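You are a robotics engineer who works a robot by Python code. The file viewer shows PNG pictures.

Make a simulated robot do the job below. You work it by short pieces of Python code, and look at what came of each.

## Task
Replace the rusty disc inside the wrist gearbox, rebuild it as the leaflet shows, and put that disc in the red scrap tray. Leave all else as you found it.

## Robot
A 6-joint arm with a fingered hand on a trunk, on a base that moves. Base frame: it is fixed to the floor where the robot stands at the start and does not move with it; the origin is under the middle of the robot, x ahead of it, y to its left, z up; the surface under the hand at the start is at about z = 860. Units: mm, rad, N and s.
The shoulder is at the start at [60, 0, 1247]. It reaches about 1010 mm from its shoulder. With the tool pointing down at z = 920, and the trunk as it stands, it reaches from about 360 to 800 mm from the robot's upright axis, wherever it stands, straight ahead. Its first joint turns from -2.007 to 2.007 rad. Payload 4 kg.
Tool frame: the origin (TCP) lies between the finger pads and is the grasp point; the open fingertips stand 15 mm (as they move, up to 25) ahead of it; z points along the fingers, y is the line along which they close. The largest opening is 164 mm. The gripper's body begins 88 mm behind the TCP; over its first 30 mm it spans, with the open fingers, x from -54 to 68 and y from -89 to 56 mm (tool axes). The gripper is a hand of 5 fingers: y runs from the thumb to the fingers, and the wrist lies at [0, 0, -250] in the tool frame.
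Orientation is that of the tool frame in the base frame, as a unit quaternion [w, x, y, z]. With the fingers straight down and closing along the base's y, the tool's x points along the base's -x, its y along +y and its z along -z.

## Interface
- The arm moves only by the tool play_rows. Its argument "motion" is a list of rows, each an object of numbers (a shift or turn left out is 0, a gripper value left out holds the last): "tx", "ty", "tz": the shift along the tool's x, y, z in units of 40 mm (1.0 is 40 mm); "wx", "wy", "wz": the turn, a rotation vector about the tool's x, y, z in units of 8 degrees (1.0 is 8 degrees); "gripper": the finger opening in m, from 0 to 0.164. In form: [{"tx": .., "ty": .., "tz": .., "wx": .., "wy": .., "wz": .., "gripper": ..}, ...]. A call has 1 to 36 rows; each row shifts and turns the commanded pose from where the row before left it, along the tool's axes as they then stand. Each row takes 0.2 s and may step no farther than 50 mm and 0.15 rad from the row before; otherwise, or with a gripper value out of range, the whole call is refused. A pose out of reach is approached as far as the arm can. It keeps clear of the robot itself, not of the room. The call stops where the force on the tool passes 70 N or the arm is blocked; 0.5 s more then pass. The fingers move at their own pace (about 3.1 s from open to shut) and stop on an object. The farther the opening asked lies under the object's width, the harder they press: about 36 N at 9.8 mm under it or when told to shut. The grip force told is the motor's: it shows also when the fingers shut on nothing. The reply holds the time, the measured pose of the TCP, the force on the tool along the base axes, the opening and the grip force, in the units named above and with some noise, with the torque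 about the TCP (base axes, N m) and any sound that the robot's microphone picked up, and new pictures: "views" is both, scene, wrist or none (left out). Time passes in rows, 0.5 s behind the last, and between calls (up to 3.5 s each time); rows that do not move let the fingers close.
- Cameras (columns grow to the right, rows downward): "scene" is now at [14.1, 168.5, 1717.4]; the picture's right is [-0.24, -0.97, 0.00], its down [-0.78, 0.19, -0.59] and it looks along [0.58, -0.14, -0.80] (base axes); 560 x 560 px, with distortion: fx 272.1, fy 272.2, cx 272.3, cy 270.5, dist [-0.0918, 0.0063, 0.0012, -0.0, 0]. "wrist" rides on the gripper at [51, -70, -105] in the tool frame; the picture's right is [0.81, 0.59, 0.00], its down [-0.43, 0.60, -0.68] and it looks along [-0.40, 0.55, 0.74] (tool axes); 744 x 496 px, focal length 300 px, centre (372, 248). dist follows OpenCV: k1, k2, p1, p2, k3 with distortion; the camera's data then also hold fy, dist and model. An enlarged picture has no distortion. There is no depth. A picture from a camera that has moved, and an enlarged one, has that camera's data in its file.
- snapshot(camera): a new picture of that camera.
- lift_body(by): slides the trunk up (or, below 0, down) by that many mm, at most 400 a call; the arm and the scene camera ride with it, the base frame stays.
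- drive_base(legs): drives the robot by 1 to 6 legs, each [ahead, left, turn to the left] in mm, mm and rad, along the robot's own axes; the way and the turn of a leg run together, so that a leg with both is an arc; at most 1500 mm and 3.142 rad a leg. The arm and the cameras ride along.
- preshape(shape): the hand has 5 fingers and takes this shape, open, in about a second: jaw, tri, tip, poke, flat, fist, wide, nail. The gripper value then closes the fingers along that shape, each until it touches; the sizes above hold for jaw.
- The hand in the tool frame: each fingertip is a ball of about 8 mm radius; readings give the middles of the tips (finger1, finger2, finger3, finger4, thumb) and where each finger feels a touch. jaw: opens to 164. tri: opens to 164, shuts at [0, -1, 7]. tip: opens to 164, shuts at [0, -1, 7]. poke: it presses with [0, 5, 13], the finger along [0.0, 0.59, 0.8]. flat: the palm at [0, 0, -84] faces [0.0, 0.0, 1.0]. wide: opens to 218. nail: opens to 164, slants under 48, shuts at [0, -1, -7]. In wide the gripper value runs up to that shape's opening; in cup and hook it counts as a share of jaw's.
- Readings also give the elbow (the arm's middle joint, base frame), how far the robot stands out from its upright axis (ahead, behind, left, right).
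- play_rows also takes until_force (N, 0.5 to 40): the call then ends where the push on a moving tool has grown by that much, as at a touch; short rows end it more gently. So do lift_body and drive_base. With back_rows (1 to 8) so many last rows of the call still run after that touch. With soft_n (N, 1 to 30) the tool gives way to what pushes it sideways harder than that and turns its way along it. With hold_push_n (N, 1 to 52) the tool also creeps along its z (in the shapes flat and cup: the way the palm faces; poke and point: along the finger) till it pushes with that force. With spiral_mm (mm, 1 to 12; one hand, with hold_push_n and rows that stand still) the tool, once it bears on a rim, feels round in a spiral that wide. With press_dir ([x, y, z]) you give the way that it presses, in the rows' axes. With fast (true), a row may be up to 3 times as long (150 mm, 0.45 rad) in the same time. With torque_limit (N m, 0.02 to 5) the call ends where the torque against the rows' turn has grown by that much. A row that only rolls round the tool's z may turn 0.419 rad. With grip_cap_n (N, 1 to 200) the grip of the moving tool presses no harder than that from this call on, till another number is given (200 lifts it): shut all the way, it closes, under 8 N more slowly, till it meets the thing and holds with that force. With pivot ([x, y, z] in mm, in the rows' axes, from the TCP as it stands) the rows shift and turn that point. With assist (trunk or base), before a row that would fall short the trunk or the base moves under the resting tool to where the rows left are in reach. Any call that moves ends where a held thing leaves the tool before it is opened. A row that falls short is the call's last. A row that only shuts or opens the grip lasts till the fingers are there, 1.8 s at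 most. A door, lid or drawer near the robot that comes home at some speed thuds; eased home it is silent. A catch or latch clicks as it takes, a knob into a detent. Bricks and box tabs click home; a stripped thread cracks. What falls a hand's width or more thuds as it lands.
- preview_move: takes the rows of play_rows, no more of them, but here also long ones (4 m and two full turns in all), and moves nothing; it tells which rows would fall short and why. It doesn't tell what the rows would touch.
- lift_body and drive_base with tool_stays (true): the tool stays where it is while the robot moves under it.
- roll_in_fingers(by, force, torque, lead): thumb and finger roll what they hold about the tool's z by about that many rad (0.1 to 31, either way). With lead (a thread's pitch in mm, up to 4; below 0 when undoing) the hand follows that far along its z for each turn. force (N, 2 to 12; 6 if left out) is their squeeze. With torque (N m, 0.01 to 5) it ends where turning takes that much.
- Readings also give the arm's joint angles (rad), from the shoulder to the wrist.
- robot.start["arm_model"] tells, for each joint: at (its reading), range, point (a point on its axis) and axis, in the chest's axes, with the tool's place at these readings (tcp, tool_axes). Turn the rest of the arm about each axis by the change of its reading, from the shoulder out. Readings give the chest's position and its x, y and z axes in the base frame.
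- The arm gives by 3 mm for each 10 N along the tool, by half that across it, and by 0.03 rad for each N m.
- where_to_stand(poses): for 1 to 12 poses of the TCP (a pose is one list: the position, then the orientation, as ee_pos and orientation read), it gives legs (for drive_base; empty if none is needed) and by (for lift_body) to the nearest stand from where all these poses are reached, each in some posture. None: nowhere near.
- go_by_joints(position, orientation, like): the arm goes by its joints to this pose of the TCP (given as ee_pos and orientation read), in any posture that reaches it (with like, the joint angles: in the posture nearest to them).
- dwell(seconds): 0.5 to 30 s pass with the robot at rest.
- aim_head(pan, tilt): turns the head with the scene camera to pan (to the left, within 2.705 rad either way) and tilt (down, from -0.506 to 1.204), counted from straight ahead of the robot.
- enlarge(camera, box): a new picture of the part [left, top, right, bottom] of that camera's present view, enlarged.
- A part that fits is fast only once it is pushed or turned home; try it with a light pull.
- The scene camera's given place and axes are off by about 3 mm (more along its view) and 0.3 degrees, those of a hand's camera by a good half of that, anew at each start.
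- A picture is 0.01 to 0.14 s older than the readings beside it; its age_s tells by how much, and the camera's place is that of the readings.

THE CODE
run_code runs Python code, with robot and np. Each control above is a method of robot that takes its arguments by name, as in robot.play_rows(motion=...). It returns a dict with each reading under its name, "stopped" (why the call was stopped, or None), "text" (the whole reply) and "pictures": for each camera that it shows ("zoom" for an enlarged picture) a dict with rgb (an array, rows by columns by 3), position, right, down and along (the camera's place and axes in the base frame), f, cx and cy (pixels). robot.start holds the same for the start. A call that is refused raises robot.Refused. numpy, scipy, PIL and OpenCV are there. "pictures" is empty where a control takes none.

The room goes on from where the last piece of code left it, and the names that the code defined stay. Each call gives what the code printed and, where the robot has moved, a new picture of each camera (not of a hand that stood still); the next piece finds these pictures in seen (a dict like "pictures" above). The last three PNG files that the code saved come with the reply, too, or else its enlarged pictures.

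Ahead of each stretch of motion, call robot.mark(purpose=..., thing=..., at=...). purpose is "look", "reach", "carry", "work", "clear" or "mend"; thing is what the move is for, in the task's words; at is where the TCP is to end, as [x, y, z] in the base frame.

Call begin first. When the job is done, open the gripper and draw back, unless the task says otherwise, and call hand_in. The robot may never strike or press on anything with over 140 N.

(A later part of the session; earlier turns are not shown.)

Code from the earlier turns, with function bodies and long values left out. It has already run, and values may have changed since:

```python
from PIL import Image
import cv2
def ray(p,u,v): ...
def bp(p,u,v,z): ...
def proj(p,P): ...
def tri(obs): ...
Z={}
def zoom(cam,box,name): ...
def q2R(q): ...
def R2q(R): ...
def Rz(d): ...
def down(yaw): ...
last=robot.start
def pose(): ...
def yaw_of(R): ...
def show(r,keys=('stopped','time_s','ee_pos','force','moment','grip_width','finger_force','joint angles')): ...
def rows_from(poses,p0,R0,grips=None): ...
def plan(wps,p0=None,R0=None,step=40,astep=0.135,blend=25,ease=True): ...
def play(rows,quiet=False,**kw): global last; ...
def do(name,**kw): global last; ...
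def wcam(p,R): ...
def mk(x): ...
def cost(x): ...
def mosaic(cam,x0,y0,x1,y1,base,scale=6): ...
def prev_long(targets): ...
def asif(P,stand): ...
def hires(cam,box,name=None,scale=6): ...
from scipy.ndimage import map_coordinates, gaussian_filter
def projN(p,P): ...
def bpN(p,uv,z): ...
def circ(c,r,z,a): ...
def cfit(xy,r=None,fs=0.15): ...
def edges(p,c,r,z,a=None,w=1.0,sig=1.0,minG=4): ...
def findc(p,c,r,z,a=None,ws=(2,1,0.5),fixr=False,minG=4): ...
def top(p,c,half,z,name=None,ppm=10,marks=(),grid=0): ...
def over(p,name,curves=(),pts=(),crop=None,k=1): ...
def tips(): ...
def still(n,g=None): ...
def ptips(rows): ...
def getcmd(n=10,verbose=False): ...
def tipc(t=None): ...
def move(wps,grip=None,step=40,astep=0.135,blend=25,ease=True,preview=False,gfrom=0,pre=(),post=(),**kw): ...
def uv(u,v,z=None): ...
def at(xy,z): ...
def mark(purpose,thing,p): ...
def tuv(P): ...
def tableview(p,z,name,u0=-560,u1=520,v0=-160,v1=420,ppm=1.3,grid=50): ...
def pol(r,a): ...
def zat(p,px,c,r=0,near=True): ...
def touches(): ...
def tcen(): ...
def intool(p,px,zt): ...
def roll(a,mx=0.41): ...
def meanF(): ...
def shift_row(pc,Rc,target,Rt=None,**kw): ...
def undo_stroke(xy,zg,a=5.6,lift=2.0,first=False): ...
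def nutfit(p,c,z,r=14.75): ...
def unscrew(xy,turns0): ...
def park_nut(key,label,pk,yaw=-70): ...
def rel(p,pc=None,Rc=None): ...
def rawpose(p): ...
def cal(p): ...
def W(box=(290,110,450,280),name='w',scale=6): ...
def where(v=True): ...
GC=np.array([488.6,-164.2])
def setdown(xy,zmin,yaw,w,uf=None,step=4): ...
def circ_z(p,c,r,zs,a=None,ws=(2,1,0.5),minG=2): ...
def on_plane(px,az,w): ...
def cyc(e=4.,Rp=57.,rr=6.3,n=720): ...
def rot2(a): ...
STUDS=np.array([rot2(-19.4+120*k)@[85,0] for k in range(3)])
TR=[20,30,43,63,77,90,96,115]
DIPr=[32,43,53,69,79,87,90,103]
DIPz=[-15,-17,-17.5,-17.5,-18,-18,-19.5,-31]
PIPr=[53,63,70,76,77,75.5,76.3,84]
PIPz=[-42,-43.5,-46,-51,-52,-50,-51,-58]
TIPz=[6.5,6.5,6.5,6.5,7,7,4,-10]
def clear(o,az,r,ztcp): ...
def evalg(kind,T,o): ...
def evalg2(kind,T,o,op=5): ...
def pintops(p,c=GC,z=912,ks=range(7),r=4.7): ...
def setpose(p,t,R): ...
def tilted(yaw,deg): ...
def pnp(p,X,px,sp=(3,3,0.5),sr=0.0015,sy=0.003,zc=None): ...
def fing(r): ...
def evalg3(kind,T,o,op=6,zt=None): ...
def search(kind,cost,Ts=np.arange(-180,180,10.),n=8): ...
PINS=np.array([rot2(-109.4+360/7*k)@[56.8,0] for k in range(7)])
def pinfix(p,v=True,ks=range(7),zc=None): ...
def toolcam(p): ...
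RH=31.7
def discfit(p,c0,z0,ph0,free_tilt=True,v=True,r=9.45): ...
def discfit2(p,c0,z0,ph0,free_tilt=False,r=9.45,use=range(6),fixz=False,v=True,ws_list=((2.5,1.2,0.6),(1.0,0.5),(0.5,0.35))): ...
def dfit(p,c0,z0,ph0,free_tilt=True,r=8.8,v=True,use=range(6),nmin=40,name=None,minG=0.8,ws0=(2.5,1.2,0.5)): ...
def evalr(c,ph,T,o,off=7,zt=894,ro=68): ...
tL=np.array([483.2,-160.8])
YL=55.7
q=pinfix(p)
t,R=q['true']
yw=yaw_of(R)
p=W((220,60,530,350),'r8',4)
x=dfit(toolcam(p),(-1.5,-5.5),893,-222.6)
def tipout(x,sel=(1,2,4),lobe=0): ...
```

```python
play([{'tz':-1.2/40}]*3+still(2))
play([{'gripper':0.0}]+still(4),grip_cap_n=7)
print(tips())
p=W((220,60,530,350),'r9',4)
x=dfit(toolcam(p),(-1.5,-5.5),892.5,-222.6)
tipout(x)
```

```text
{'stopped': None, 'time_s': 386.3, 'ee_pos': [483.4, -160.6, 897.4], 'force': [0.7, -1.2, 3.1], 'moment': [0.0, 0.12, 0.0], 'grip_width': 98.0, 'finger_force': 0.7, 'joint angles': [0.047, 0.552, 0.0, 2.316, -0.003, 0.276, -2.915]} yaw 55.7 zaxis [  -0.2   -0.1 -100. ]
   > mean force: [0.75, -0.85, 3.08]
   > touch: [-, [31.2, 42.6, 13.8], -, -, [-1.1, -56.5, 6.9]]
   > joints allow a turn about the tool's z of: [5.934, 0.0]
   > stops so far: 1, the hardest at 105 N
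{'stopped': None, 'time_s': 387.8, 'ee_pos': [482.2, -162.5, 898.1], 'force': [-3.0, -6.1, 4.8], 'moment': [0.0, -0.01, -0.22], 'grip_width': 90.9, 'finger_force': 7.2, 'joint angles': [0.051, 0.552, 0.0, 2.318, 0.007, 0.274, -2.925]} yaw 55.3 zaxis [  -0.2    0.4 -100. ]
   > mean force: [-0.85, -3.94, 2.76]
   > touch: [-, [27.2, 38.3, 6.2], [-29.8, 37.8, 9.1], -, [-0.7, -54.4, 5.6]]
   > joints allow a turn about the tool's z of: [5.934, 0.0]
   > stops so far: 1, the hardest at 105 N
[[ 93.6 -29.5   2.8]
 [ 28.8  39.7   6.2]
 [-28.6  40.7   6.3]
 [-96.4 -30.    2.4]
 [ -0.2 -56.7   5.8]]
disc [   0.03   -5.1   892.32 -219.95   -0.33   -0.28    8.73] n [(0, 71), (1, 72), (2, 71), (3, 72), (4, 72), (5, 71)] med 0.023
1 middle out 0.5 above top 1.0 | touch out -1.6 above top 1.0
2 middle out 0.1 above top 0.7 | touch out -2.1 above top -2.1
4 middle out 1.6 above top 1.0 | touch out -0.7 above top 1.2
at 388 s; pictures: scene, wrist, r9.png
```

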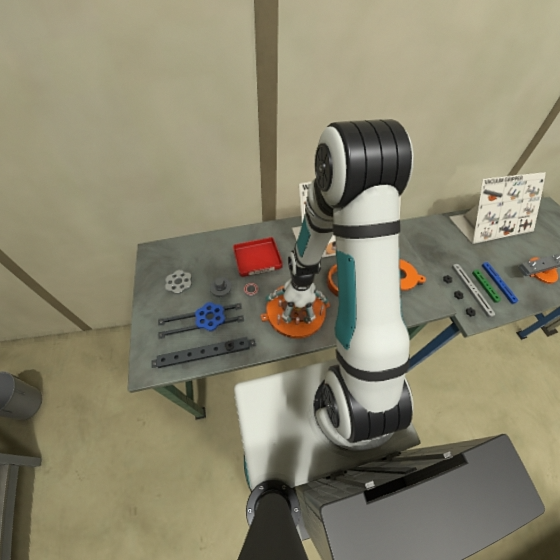

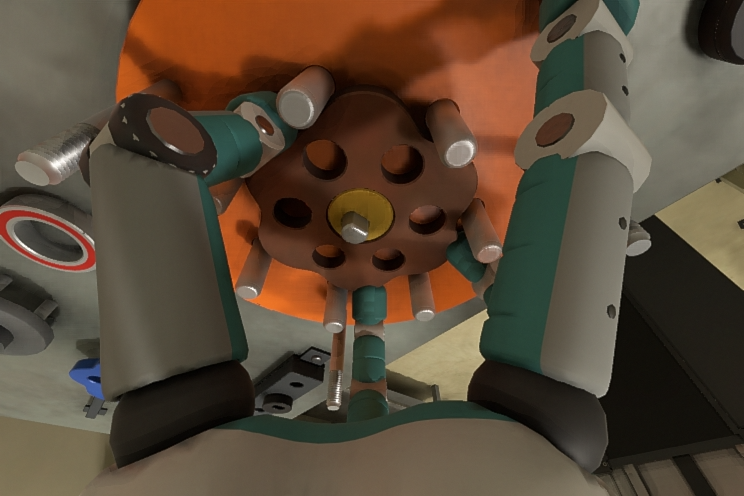

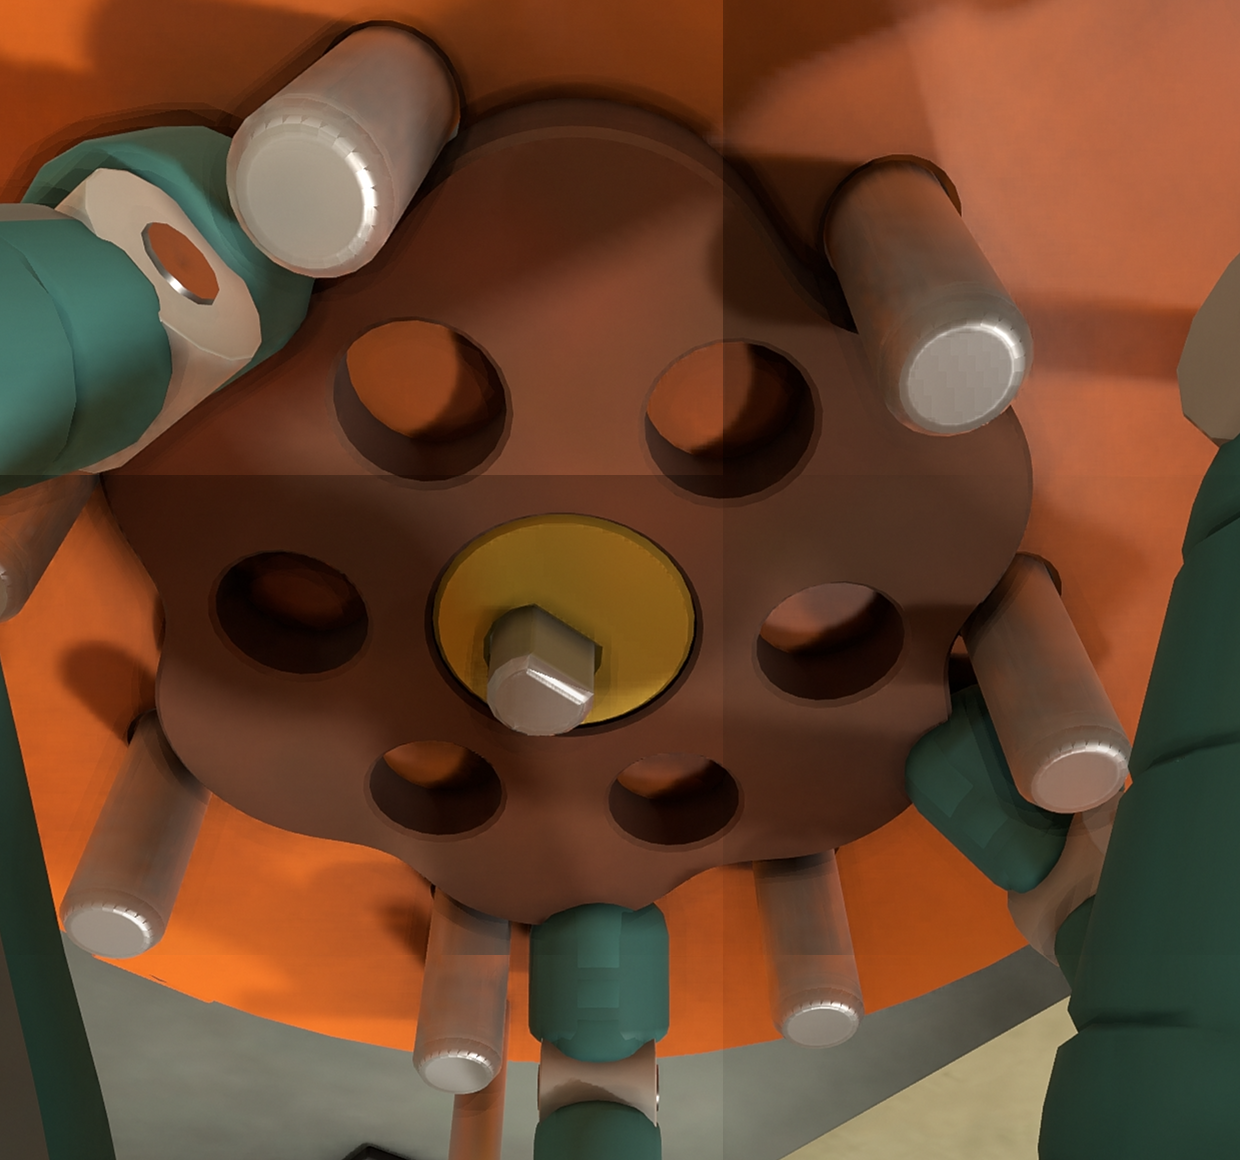

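```python
pc,Rc,_=getcmd(verbose=True)
y0=yaw_of(Rc);cd=pc[:2]+rot2(y0)@np.array([0,-5.1]);y1=y0-3.3
t1=cd-rot2(y1)@np.array([0,-5.1])+[-0.3,-0.5]
mark('mend','rusty disc',at(t1,pc[2]+1))
move([(at(t1,pc[2]+1.0),down(y1))],step=2,astep=0.025,post=still(2))
print(tips())
p=W((220,60,530,350),'r10',4)
x=dfit(toolcam(p),(0,-5.1),892.5,-220)
tipout(x)
```

```text
cmd [ 483.39 -160.95  896.  ] yaw 55.73 z [   0.03    0.   -100.  ] rms 0.28 10
{'stopped': 'stopped in row 6: the force on the tool passed its limit at 84 N (the readings are from after the stop); the commanded pose is now the measured one', 'time_s': 389.4, 'ee_pos': [482.4, -163.3, 902.0], 'force': [-0.3, -0.2, 5.4], 'moment': [-0.02, 0.06, -0.03], 'grip_width': 84.7, 'finger_force': 7.5, 'joint angles': [0.047, 0.536, 0.0, 2.323, -0.023, 0.281, -2.841]} yaw 52.5 zaxis [  -0.2   -0.5 -100. ]
   > mean force: [-2.54, -0.61, 15.39]
   > touch: [-, [25.9, 38.8, 12.8], [-29.7, 36.9, 13.0], -, [-4.1, -54.5, 14.2]]
   > joints allow a turn about the tool's z of: [5.76, -0.175]
   > stops so far: 2, the hardest at 105 N
   > stopped in row 6: the force on the tool passed its limit at 84 N (the readings are from after the stop); the commanded pose is now the measured one
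[[ 94.5 -31.    1.6]
 [ 27.4  38.2   6.1]
 [-27.6  39.3   6.1]
 [-94.2 -31.6   2.5]
 [  0.6 -52.2   5. ]]
disc [   0.12   -5.22  887.23 -217.63    0.33   -0.99    8.73] n [(0, 71), (1, 72), (2, 67), (3, 70), (4, 67), (5, 68)] med 0.017
1 middle out -2.0 above top 6.1 | touch out -2.7 above top -0.6
2 middle out -1.9 above top 5.5 | touch out -3.1 above top -1.4
4 middle out -1.1 above top 7.2 | touch out -1.2 above top -2.0
at 389 s; hardest force stop 84 N; pictures: scene, wrist, r10.png
```

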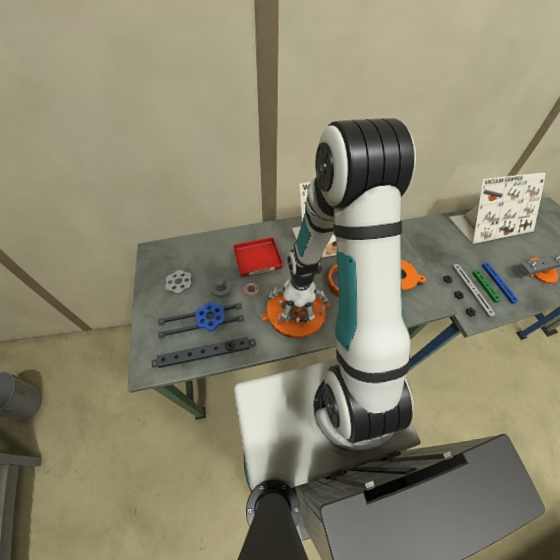

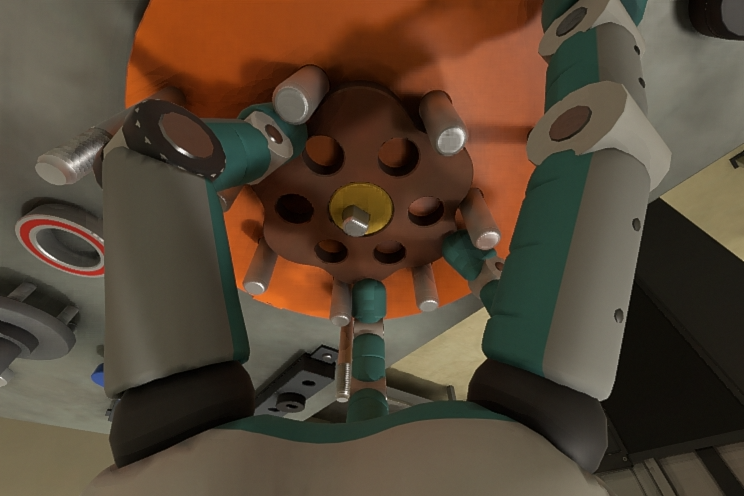

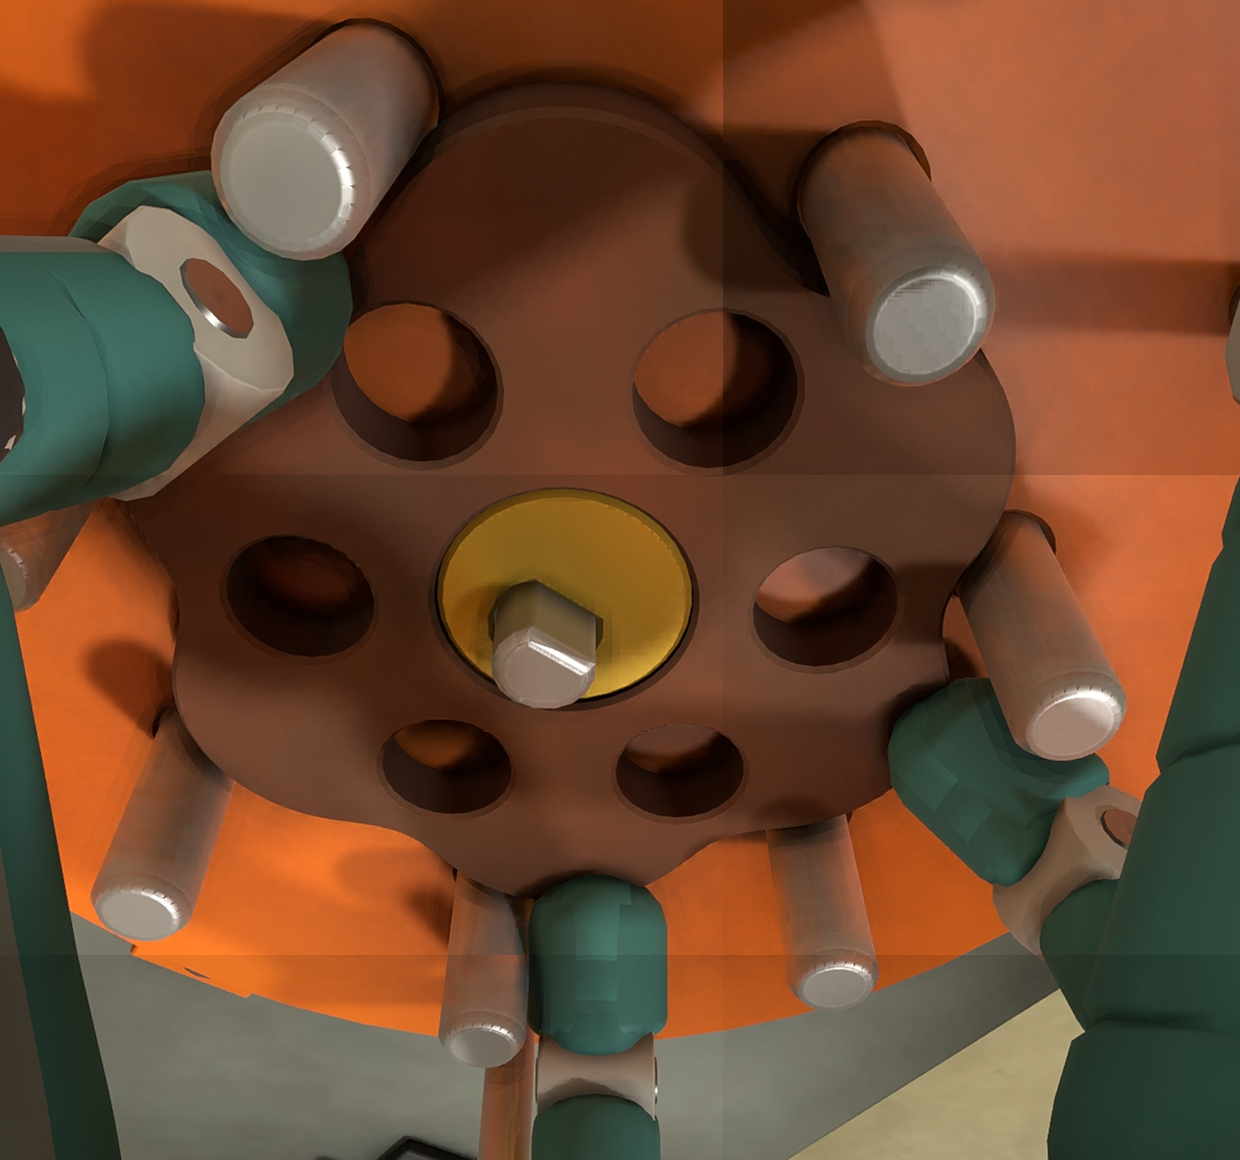

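```python
pc,Rc,_=getcmd(verbose=True)
mark('mend','rusty disc',at(tL,904))
ps,p0,R0=plan([(at(pc[:2],pc[2]+1.5),Rc),(at(tL,904),down(55.6))],pc,Rc,step=1.5,astep=0.02,blend=0)
play([{'gripper':0.124,'tz':-0.5/40}]*1+rows_from(ps,p0,R0,[124]*len(ps))+still(2),grip_cap_n=4)
print(tips())
p=W((200,40,530,350),'r11',4)
x=dfit(toolcam(p),(-1,-6),885,-221)
print(x[3]+yaw_of(p['true'][1]))
```

```text
cmd [ 483.33 -161.94  900.09] yaw 52.30 z [   0.18   -0.62 -100.  ] rms 0.26 10
{'stopped': None, 'time_s': 392.3, 'ee_pos': [482.8, -160.6, 906.6], 'force': [0.1, 0.0, -0.4], 'moment': [0.02, 0.03, 0.01], 'grip_width': 125.5, 'finger_force': 0.0, 'joint angles': [0.047, 0.524, 0.0, 2.33, 0.002, 0.284, -2.922]} yaw 55.7 zaxis [   0.3   -0.1 -100. ]
   > mean force: [-0.13, -0.39, -0.26]
   > joints allow a turn about the tool's z of: [5.934, 0.0]
   > stops so far: 2, the hardest at 105 N
[[ 112.9  -37.   -10.3]
 [  41.6   57.3    7.2]
 [ -42.3   57.1    7.4]
 [-113.2  -37.3  -11.1]
 [  -0.2  -70.     6. ]]
disc [  -2.03   -6.    883.66 -220.57    0.17   -0.34    8.73] n [(0, 72), (1, 72), (2, 71), (3, 71), (4, 70), (5, 71)] med 0.022
-164.9363706917965
at 392 s; pictures: scene, wrist, r11.png
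```

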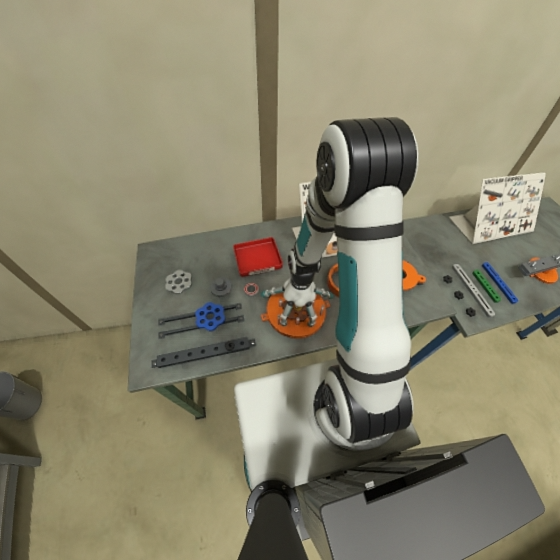

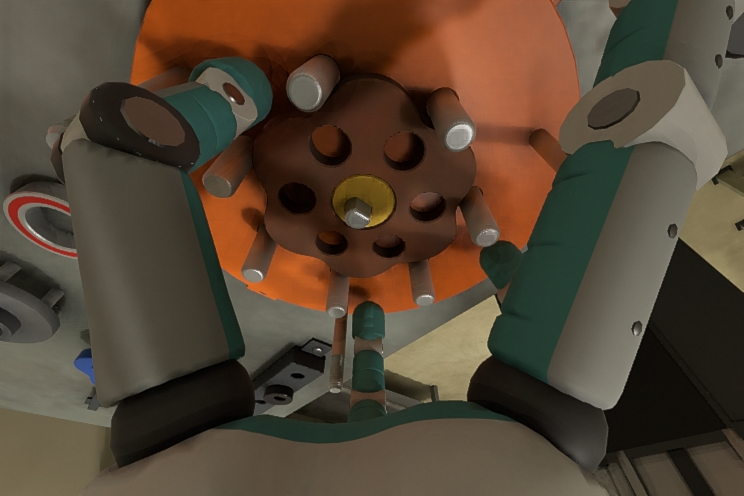

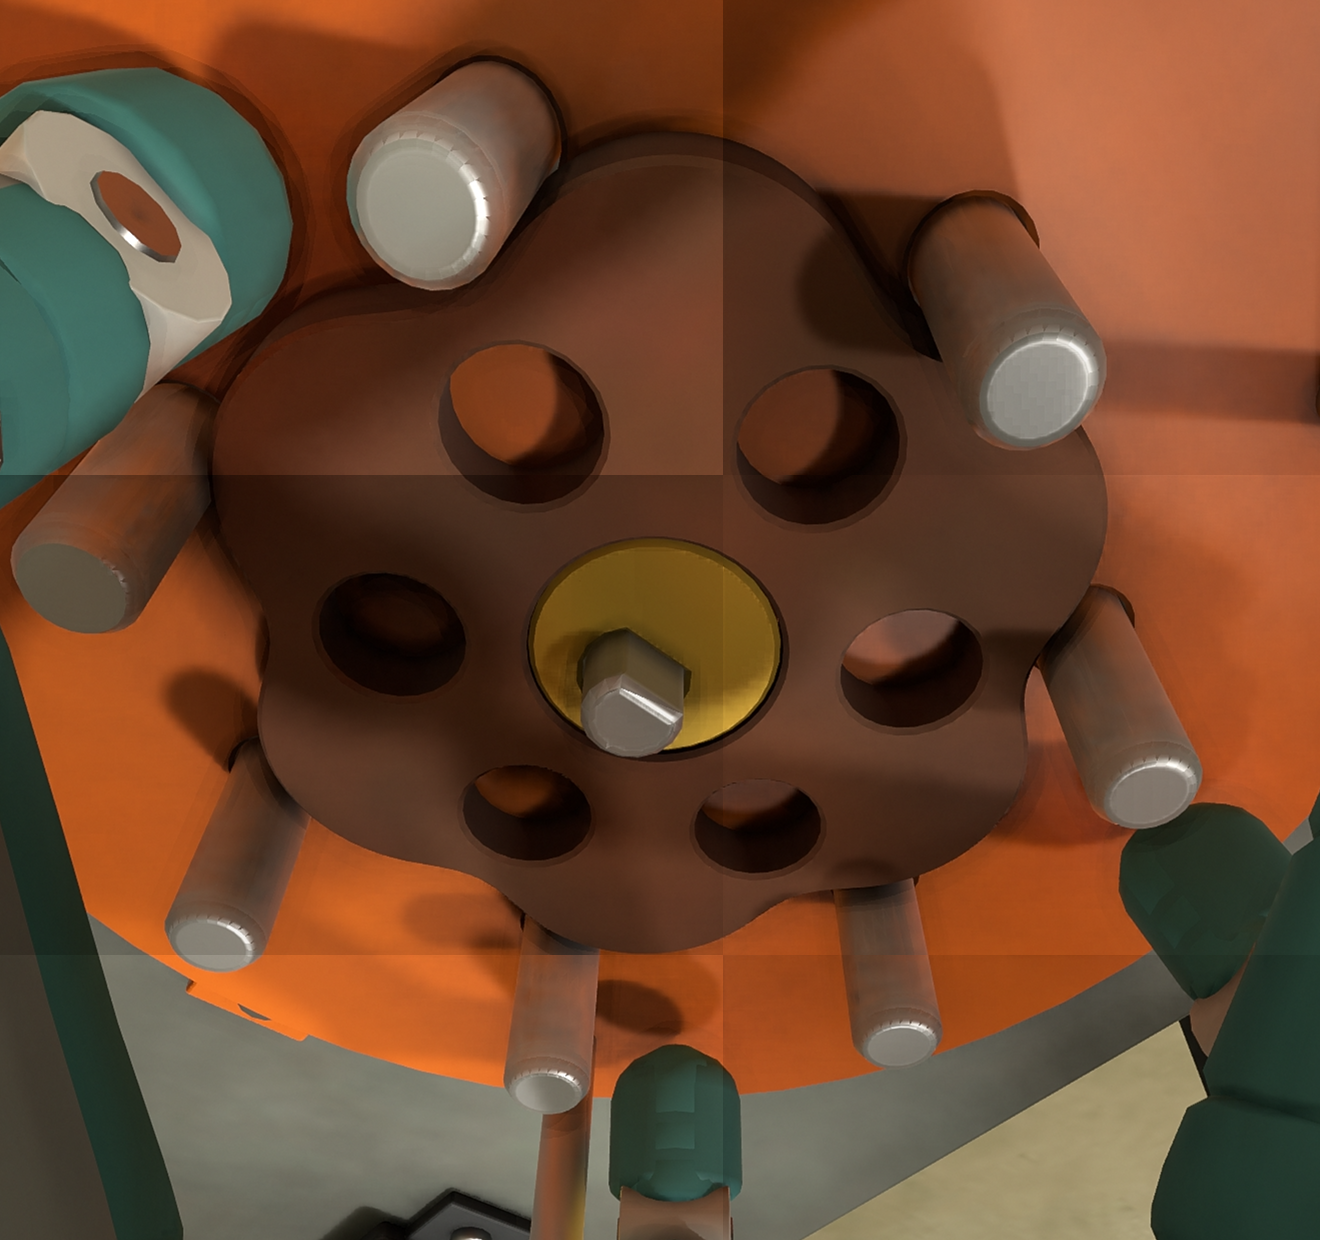

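```python
tp=toolcam(Z['r8']);x8=dfit(tp,(-2,-5.5),892.5,-222.5)
# bottom edge of the far wall in each hole
for k in range(6):
    c=x8[:2]+rot2(x8[3]+60*k)@[RH,0];d=c-tp['position'][:2];az=np.degrees(np.arctan2(d[1],d[0]))
    P=c+8.73*rot2(az)[:,0];zs=np.arange(878,895,0.05)
    px=projN(tp,np.c_[np.tile(P,(len(zs),1)),zs]);v=np.stack([map_coordinates(g,[px[:,1],px[:,0]],order=1) for g in tp['g']],-1)
    G=np.linalg.norm(np.gradient(v,axis=0),axis=1);m=zs<889
    print(k,'bottom edge z %.2f  top edge %.2f'%(zs[m][G[m].argmax()],zs[~m][G[~m].argmax()]))
# base plate radius
q=pinfix(Z['r1'])
P=np.array([bpN(q,px,880)[:2]-GC for px in [(0,740),(130,850),(330,940),(560,977),(800,945),(1000,850),(1150,710),(1238,575)]]);print(cfit(P))
# finger joints from the axle caps
def onplane(p,px,n,d):
    o=p['position'];v=p['along']+(px[0]-p['cx'])/p['f']*p['right']+(px[1]-p['cy'])/p['f']*p['down'];return o+v*(d-o@n)/(v@n)
def native(name,px):
    p=Z[name];return px
tk=toolcam(Z['k2'])
for w in (8,9,10):
    P=onplane(tk,(183,180),np.array([-1.,0,0]),w);print('nail thumb DIP w',w,'r',-P[1],'z',900-P[2])
    e=rot2(54)[:,0];n=np.r_[e[1],-e[0],0]
tk=toolcam(Z['r2'])
for w in (8,9,10):
    P=onplane(tk,(83,160),np.array([-1.,0,0]),w);print('tri68 thumb DIP w',w,'r',-P[1],'z',900-P[2])
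print(TR,TIPz,DIPr,DIPz,PIPr,PIPz)
```

```text
disc [  -2.17   -5.56  892.52 -222.48   -0.56   -0.42    8.73] n [(0, 71), (1, 70), (2, 70), (3, 72), (4, 71), (5, 72)] med 0.017
0 bottom edge z 878.00  top edge 892.30
1 bottom edge z 889.00  top edge 892.40
2 bottom edge z 881.95  top edge 892.60
3 bottom edge z 882.05  top edge 892.80
4 bottom edge z 882.45  top edge 892.50
5 bottom edge z 879.55  top edge 892.35
pinfix n=6 rms 0.15 [ 481.94 -163.58  935.59] rel [-6.66  0.62] yaw 55.38 tilt [-0.08  0.27] moved [ 0.07 -1.54 -1.61]
(array([  0.41,  -1.78, 105.42]), array([ 0.01,  1.07, -0.01, -0.07,  0.78,  0.97,  0.04, -0.37]))
nail thumb DIP w 8 r 49.79242266575811 z -13.048521732195809
nail thumb DIP w 9 r 50.243990210774136 z -15.060432709902216
nail thumb DIP w 10 r 50.69555775579016 z -17.07234368760851
tri68 thumb DIP w 8 r 71.10014867380556 z -14.314410845023303
tri68 thumb DIP w 9 r 71.09150615385295 z -16.298980805173983
tri68 thumb DIP w 10 r 71.08286363390035 z -18.283550765324662
[20, 30, 43, 63, 77, 90, 96, 115] [6.5, 6.5, 6.5, 6.5, 7, 7, 4, -10] [32, 43, 53, 69, 79, 87, 90, 103] [-15, -17, -17.5, -17.5, -18, -18, -19.5, -31] [53, 63, 70, 76, 77, 75.5, 76.3, 84] [-42, -43.5, -46, -51, -52, -50, -51, -58]
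at 392 s; pictures: none, as the robot has not moved
```

```python
q=pinfix(Z['r1']);x1=dfit(q,GC+[-1,-4],889,-170)
# stud C foot and pin-hole rims in r1
print('stud foot',zat(q,(1168,310),GC+STUDS[2] if np.linalg.norm(STUDS[2])<100 else STUDS[2]),STUDS)
for nm,px,k in (('pin-58 rim',(425,17),1),('pin-109 rim',(838,130),0),('pin-161 rim',(955,482),6)):
    print(nm,PINS[k],[ (z,round(float(np.linalg.norm(bpN(q,px,z)[:2]-GC-PINS[k])),2)) for z in (876,878,880,882)])
# plate rim from both sides in the full wrist picture
pw=cal(hires('wrist',(0,0,744,496),'full',2))
xw=dfit(pw,GC+[-1,-4],889,-165,ws0=(3,1.5,0.7),nmin=25)
print(pw['true'][0])
# cam wall in k4
tk=toolcam(Z['k4'])
for z in (906,908,910):
    print(z,findc(tk,(0.7,0.1),15,z,a=np.arange(20,230,3.),ws=(2,1,0.5),minG=0.5)[::2])
c=np.array([0.7,0.1]);d=tk['position'][:2]-c;P=c+15*d/np.linalg.norm(d)
zs=np.arange(890,912,0.05);px=projN(tk,np.c_[np.tile(P,(len(zs),1)),zs]);print(px[[0,100,200,300,400]])
```

```text
pinfix n=6 rms 0.15 [ 481.94 -163.58  935.59] rel [-6.66  0.62] yaw 55.38 tilt [-0.08  0.27] moved [ 0.07 -1.54 -1.61]
disc [ 487.71 -167.93  889.18 -170.1     0.13   -0.26    8.73] n [(0, 72), (1, 71), (2, 72), (3, 70), (4, 70), (5, 69)] med 0.021
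stud foot (np.float64(883.6499999999694), np.float64(1.0069144938281653)) [[ 80.17 -28.23]
 [-15.64  83.55]
 [-64.54 -55.32]]
pin-58 rim [ 30.12 -48.15] [(876, 6.31), (878, 6.6), (880, 6.9), (882, 7.21)]
pin-109 rim [-18.87 -53.58] [(876, 5.97), (878, 6.37), (880, 6.8), (882, 7.25)]
pin-161 rim [-53.65 -18.65] [(876, 5.2), (878, 5.81), (880, 6.57), (882, 7.43)]
disc [ 486.   -165.37  889.86 -164.97    0.19   -0.43    8.71] n [(0, 70), (1, 70), (2, 69), (3, 72), (4, 67), (5, 65)] med 0.028
[ 482.08 -160.26  906.25]
906 (array([ 1.82,  1.57, 15.56]), (64, 68, 0.097))
908 (array([ 0.7 ,  0.13, 15.25]), (64, 68, 0.095))
910 (array([-0.42, -1.32, 14.94]), (63, 67, 0.092))
[[342.8  275.03]
 [341.92 312.29]
 [340.99 351.68]
 [340.   393.38]
 [338.95 437.62]]
at 392 s; pictures: full.png
```

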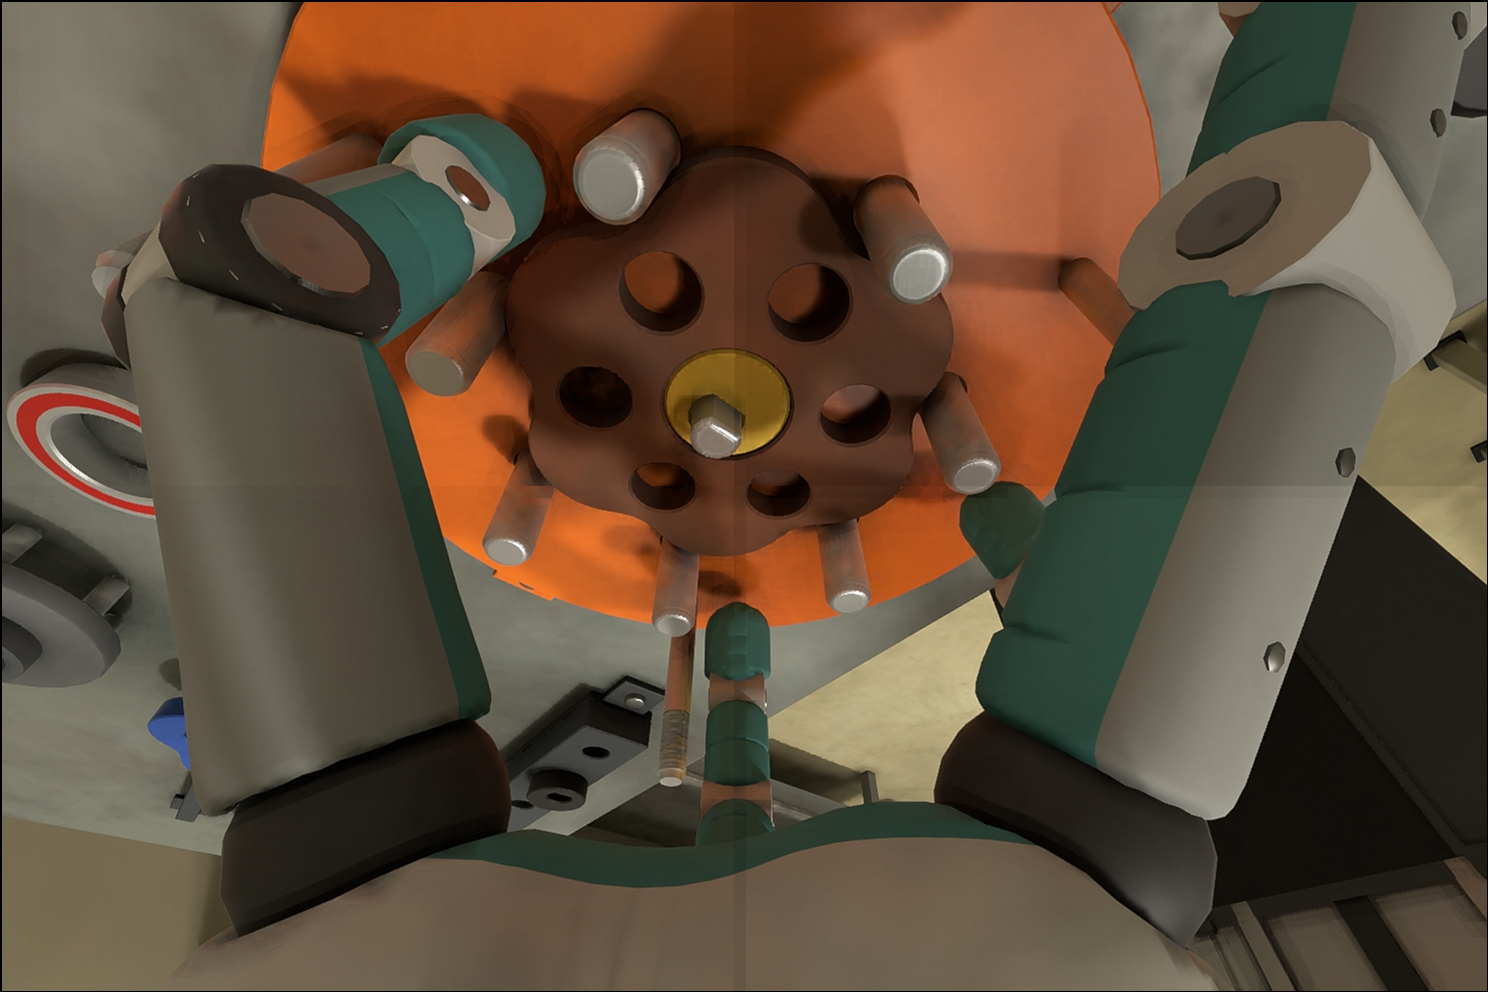

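```python
tb=toolcam(Z['b1']);xb=dfit(tb,(6.2,-3),897.5,19.2,r=9.4,ws0=(0.6,0.4))
def wallprof(tp,x,k,r=8.73,zr=(-16,3)):
    c=x[:2]+rot2(x[3]+60*k)@[RH,0];d=c-tp['position'][:2];az=np.degrees(np.arctan2(d[1],d[0]))
    if 'g' not in tp: tp['g']=[gaussian_filter(tp['rgb'][...,j].astype(float),1.0) for j in range(3)]
    P=c+r*rot2(az)[:,0];zs=x[2]+np.arange(zr[0],zr[1],0.05)
    px=projN(tp,np.c_[np.tile(P,(len(zs),1)),zs]);v=np.stack([map_coordinates(g,[px[:,1],px[:,0]],order=1) for g in tp['g']],-1)
    G=np.linalg.norm(np.gradient(v,axis=0),axis=1)
    from scipy.signal import find_peaks
    pk,_=find_peaks(G,height=0.25,distance=12);return [(round(float(zs[i]-x[2]),2),round(float(G[i]),1)) for i in pk]
for k in range(6): print('blue',k,wallprof(tb,xb,k))
for nm,x in (('r8',x8),):
    tp=toolcam(Z[nm])
    for k in range(6): print(nm,k,wallprof(tp,x,k))
tp=toolcam(Z['r11']);x11=dfit(tp,(-2,-6),883.6,-220.6)
for k in range(6): print('r11',k,wallprof(tp,x11,k))
p=W((300,60,440,180),'r11z',6)
```

```text
disc [  6.51  -3.09 897.87  19.13  -0.43   0.11   9.37] n [(0, 70), (1, 67), (2, 71), (3, 65), (4, 64), (5, 64)] med 0.056
blue 0 [(-15.65, 0.6), (-14.55, 2.7), (-13.85, 1.3), (-13.05, 0.4), (-9.6, 4.5), (-3.0, 0.3), (-0.9, 4.2), (0.3, 6.0)]
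blue 1 [(-10.6, 0.4), (-9.45, 10.9), (-8.8, 0.4), (-0.9, 3.4), (0.55, 4.4)]
blue 2 [(-14.8, 0.8), (-14.0, 0.8), (-12.65, 0.4), (-11.55, 6.5), (-10.35, 0.4), (-9.55, 7.7), (-1.6, 0.4), (-0.9, 3.7), (0.55, 8.9), (1.35, 0.3)]
blue 3 [(-15.5, 0.4), (-14.4, 0.3), (-11.9, 0.4), (-10.5, 0.4), (-9.65, 2.0), (-0.9, 4.1), (0.8, 2.5), (1.9, 0.6)]
blue 4 [(-13.95, 0.6), (-12.75, 0.8), (-9.55, 3.2), (-1.75, 0.3), (-0.7, 1.6), (1.1, 0.7)]
blue 5 [(-14.25, 0.5), (-12.2, 0.3), (-10.3, 0.4), (-9.5, 9.2), (-0.85, 5.1), (0.55, 5.9)]
r8 0 [(-14.7, 6.7), (-13.8, 2.0), (-11.75, 0.5), (-11.0, 0.5), (-8.85, 0.5), (-7.85, 0.6), (-6.8, 0.4), (-6.2, 0.4), (-0.3, 7.9), (0.35, 0.6), (1.25, 3.0), (2.05, 0.3)]
r8 1 [(-14.8, 0.5), (-13.95, 0.5), (-12.5, 0.5), (-11.55, 0.4), (-10.9, 0.5), (-7.7, 0.3), (-3.3, 0.9), (-0.1, 5.3), (1.75, 2.4)]
r8 2 [(-13.65, 0.3), (-12.65, 0.6), (-11.9, 0.9), (-11.2, 1.5), (-10.6, 3.0), (-9.9, 1.4), (-9.2, 1.0), (-8.25, 0.3), (-7.55, 0.6), (-6.5, 0.5), (0.1, 6.3), (1.0, 0.3), (2.15, 1.2), (2.8, 0.5)]
r8 3 [(-12.85, 0.5), (-11.65, 0.4), (-10.5, 0.8), (-8.6, 0.3), (-7.35, 0.4), (0.25, 2.9), (1.9, 0.4)]
r8 4 [(-15.05, 0.4), (-14.05, 0.6), (-13.0, 0.4), (-12.05, 0.7), (-11.4, 1.1), (-10.8, 1.9), (-10.1, 2.0), (-9.5, 1.3), (-8.85, 0.7), (-7.7, 0.4), (-6.85, 0.3), (-5.55, 0.3), (0.0, 6.5), (1.45, 0.5)]
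r8 5 [(-15.8, 0.3), (-15.1, 0.7), (-12.95, 2.1), (-12.0, 1.7), (-9.85, 0.3), (-7.8, 0.4), (-6.2, 0.3), (-0.2, 7.2), (1.35, 2.4)]
disc [  -2.03   -6.    883.66 -220.57    0.17   -0.34    8.73] n [(0, 72), (1, 72), (2, 71), (3, 71), (4, 70), (5, 71)] med 0.022
r11 0 [(-14.8, 2.9), (-13.5, 1.1), (-11.95, 0.5), (-10.6, 0.4), (-8.6, 0.4), (-7.25, 0.3), (-5.9, 0.3), (-0.05, 5.5), (1.5, 2.6), (2.3, 0.3)]
r11 1 [(-12.85, 0.4), (-11.7, 0.6), (-11.05, 0.4), (-7.1, 0.3), (-0.15, 4.0), (1.9, 1.6)]
r11 2 [(-14.5, 0.4), (-12.7, 0.5), (-11.9, 1.0), (-11.1, 1.6), (-9.95, 2.0), (-8.65, 1.2), (-8.0, 0.4), (-7.25, 0.6), (-6.15, 1.0), (0.05, 3.8), (2.15, 0.6)]
r11 3 [(-13.6, 0.4), (-12.6, 0.4), (-11.3, 0.5), (-9.55, 0.3), (0.0, 2.9), (0.75, 0.3)]
r11 4 [(-15.3, 0.6), (-13.9, 0.5), (-11.85, 0.6), (-10.95, 1.3), (-10.0, 1.9), (-9.3, 1.0), (-8.65, 0.7), (-7.55, 0.4), (-5.9, 0.4), (-5.05, 0.3), (-1.2, 0.3), (0.15, 4.6), (1.65, 0.8)]
r11 5 [(-13.0, 1.9), (-12.3, 1.2), (-11.5, 0.8), (-9.85, 0.3), (-7.95, 0.3), (-6.55, 0.3), (-0.9, 0.3), (0.1, 6.4), (1.55, 2.1)]
at 392 s; pictures: r11z.png
```

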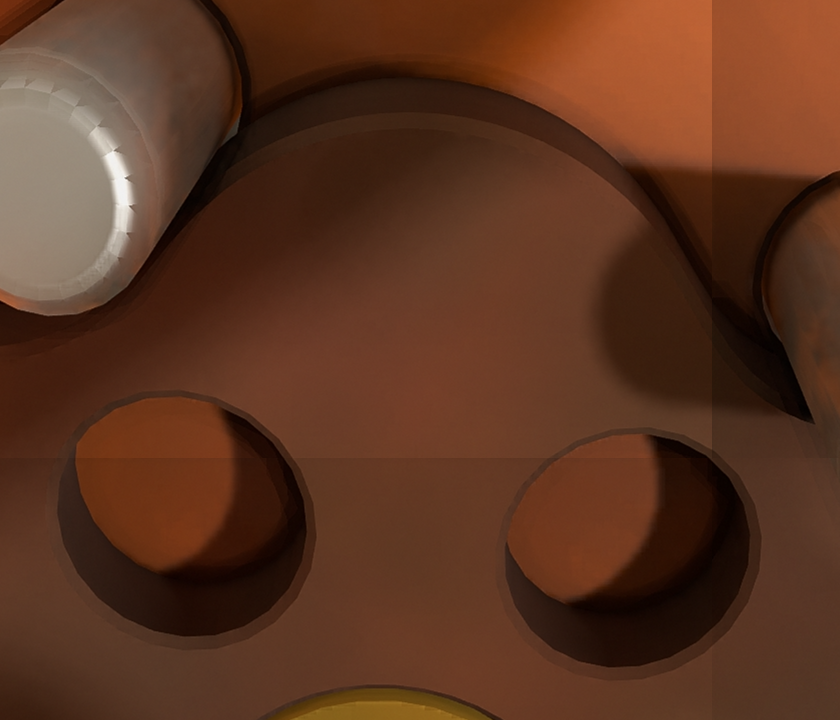

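```python
pc,Rc,_=getcmd()
mark('mend','rusty disc',at(pc[:2],975))
move([(at(pc[:2],975),Rc)],step=25,quiet=True)
do('preshape',shape='nail')
NP=[]
for g in (125,105,88,74,62,50):
    play([{'gripper':g/1000}],quiet=True,grip_cap_n=6)
    T=tips();print(g,last['grip_width'],[(round(float(np.hypot(*T[i,:2])),1),float(T[i,2])) for i in (1,2,4)],last['time_s'])
    p=W((150,60,520,360),'np%d'%g,2);NP.append((g,T))
Image.fromarray(np.vstack([np.hstack([Z['np%d'%g]['rgb'][:600,:740] for g in row]) for row in ((125,105),(88,74),(62,50))])).save('npall.png')
```

```text
{'stopped': None, 'time_s': 394.5, 'ee_pos': [483.6, -160.7, 975.3], 'force': [0.6, -0.5, 0.0], 'moment': [0.01, 0.06, 0.03], 'grip_width': 161.0, 'finger_force': 0.1, 'joint angles': [0.047, 0.323, 0.0, 2.354, 0.003, 0.466, -2.923]} yaw 55.7 zaxis [  -0.3    0.1 -100. ]
   > stops so far: 2, the hardest at 105 N
125 124.1 [(70.4, 6.2), (70.5, 7.0), (70.3, 5.6)] 396.2
105 104.5 [(58.7, 5.5), (60.0, 6.8), (61.3, 6.9)] 397.9
88 89.6 [(52.4, 6.5), (53.5, 6.7), (51.8, 7.2)] 398.8
74 73.7 [(44.8, 5.6), (44.2, 7.2), (45.3, 6.7)] 399.9
62 64.2 [(36.0, 0.4), (33.9, 0.3), (34.5, 2.1)] 401.0
50 50.7 [(32.3, -6.1), (32.1, -6.2), (31.1, -6.3)] 402.3
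at 402 s; pictures: scene, wrist, np62.png, np50.png, npall.png
```

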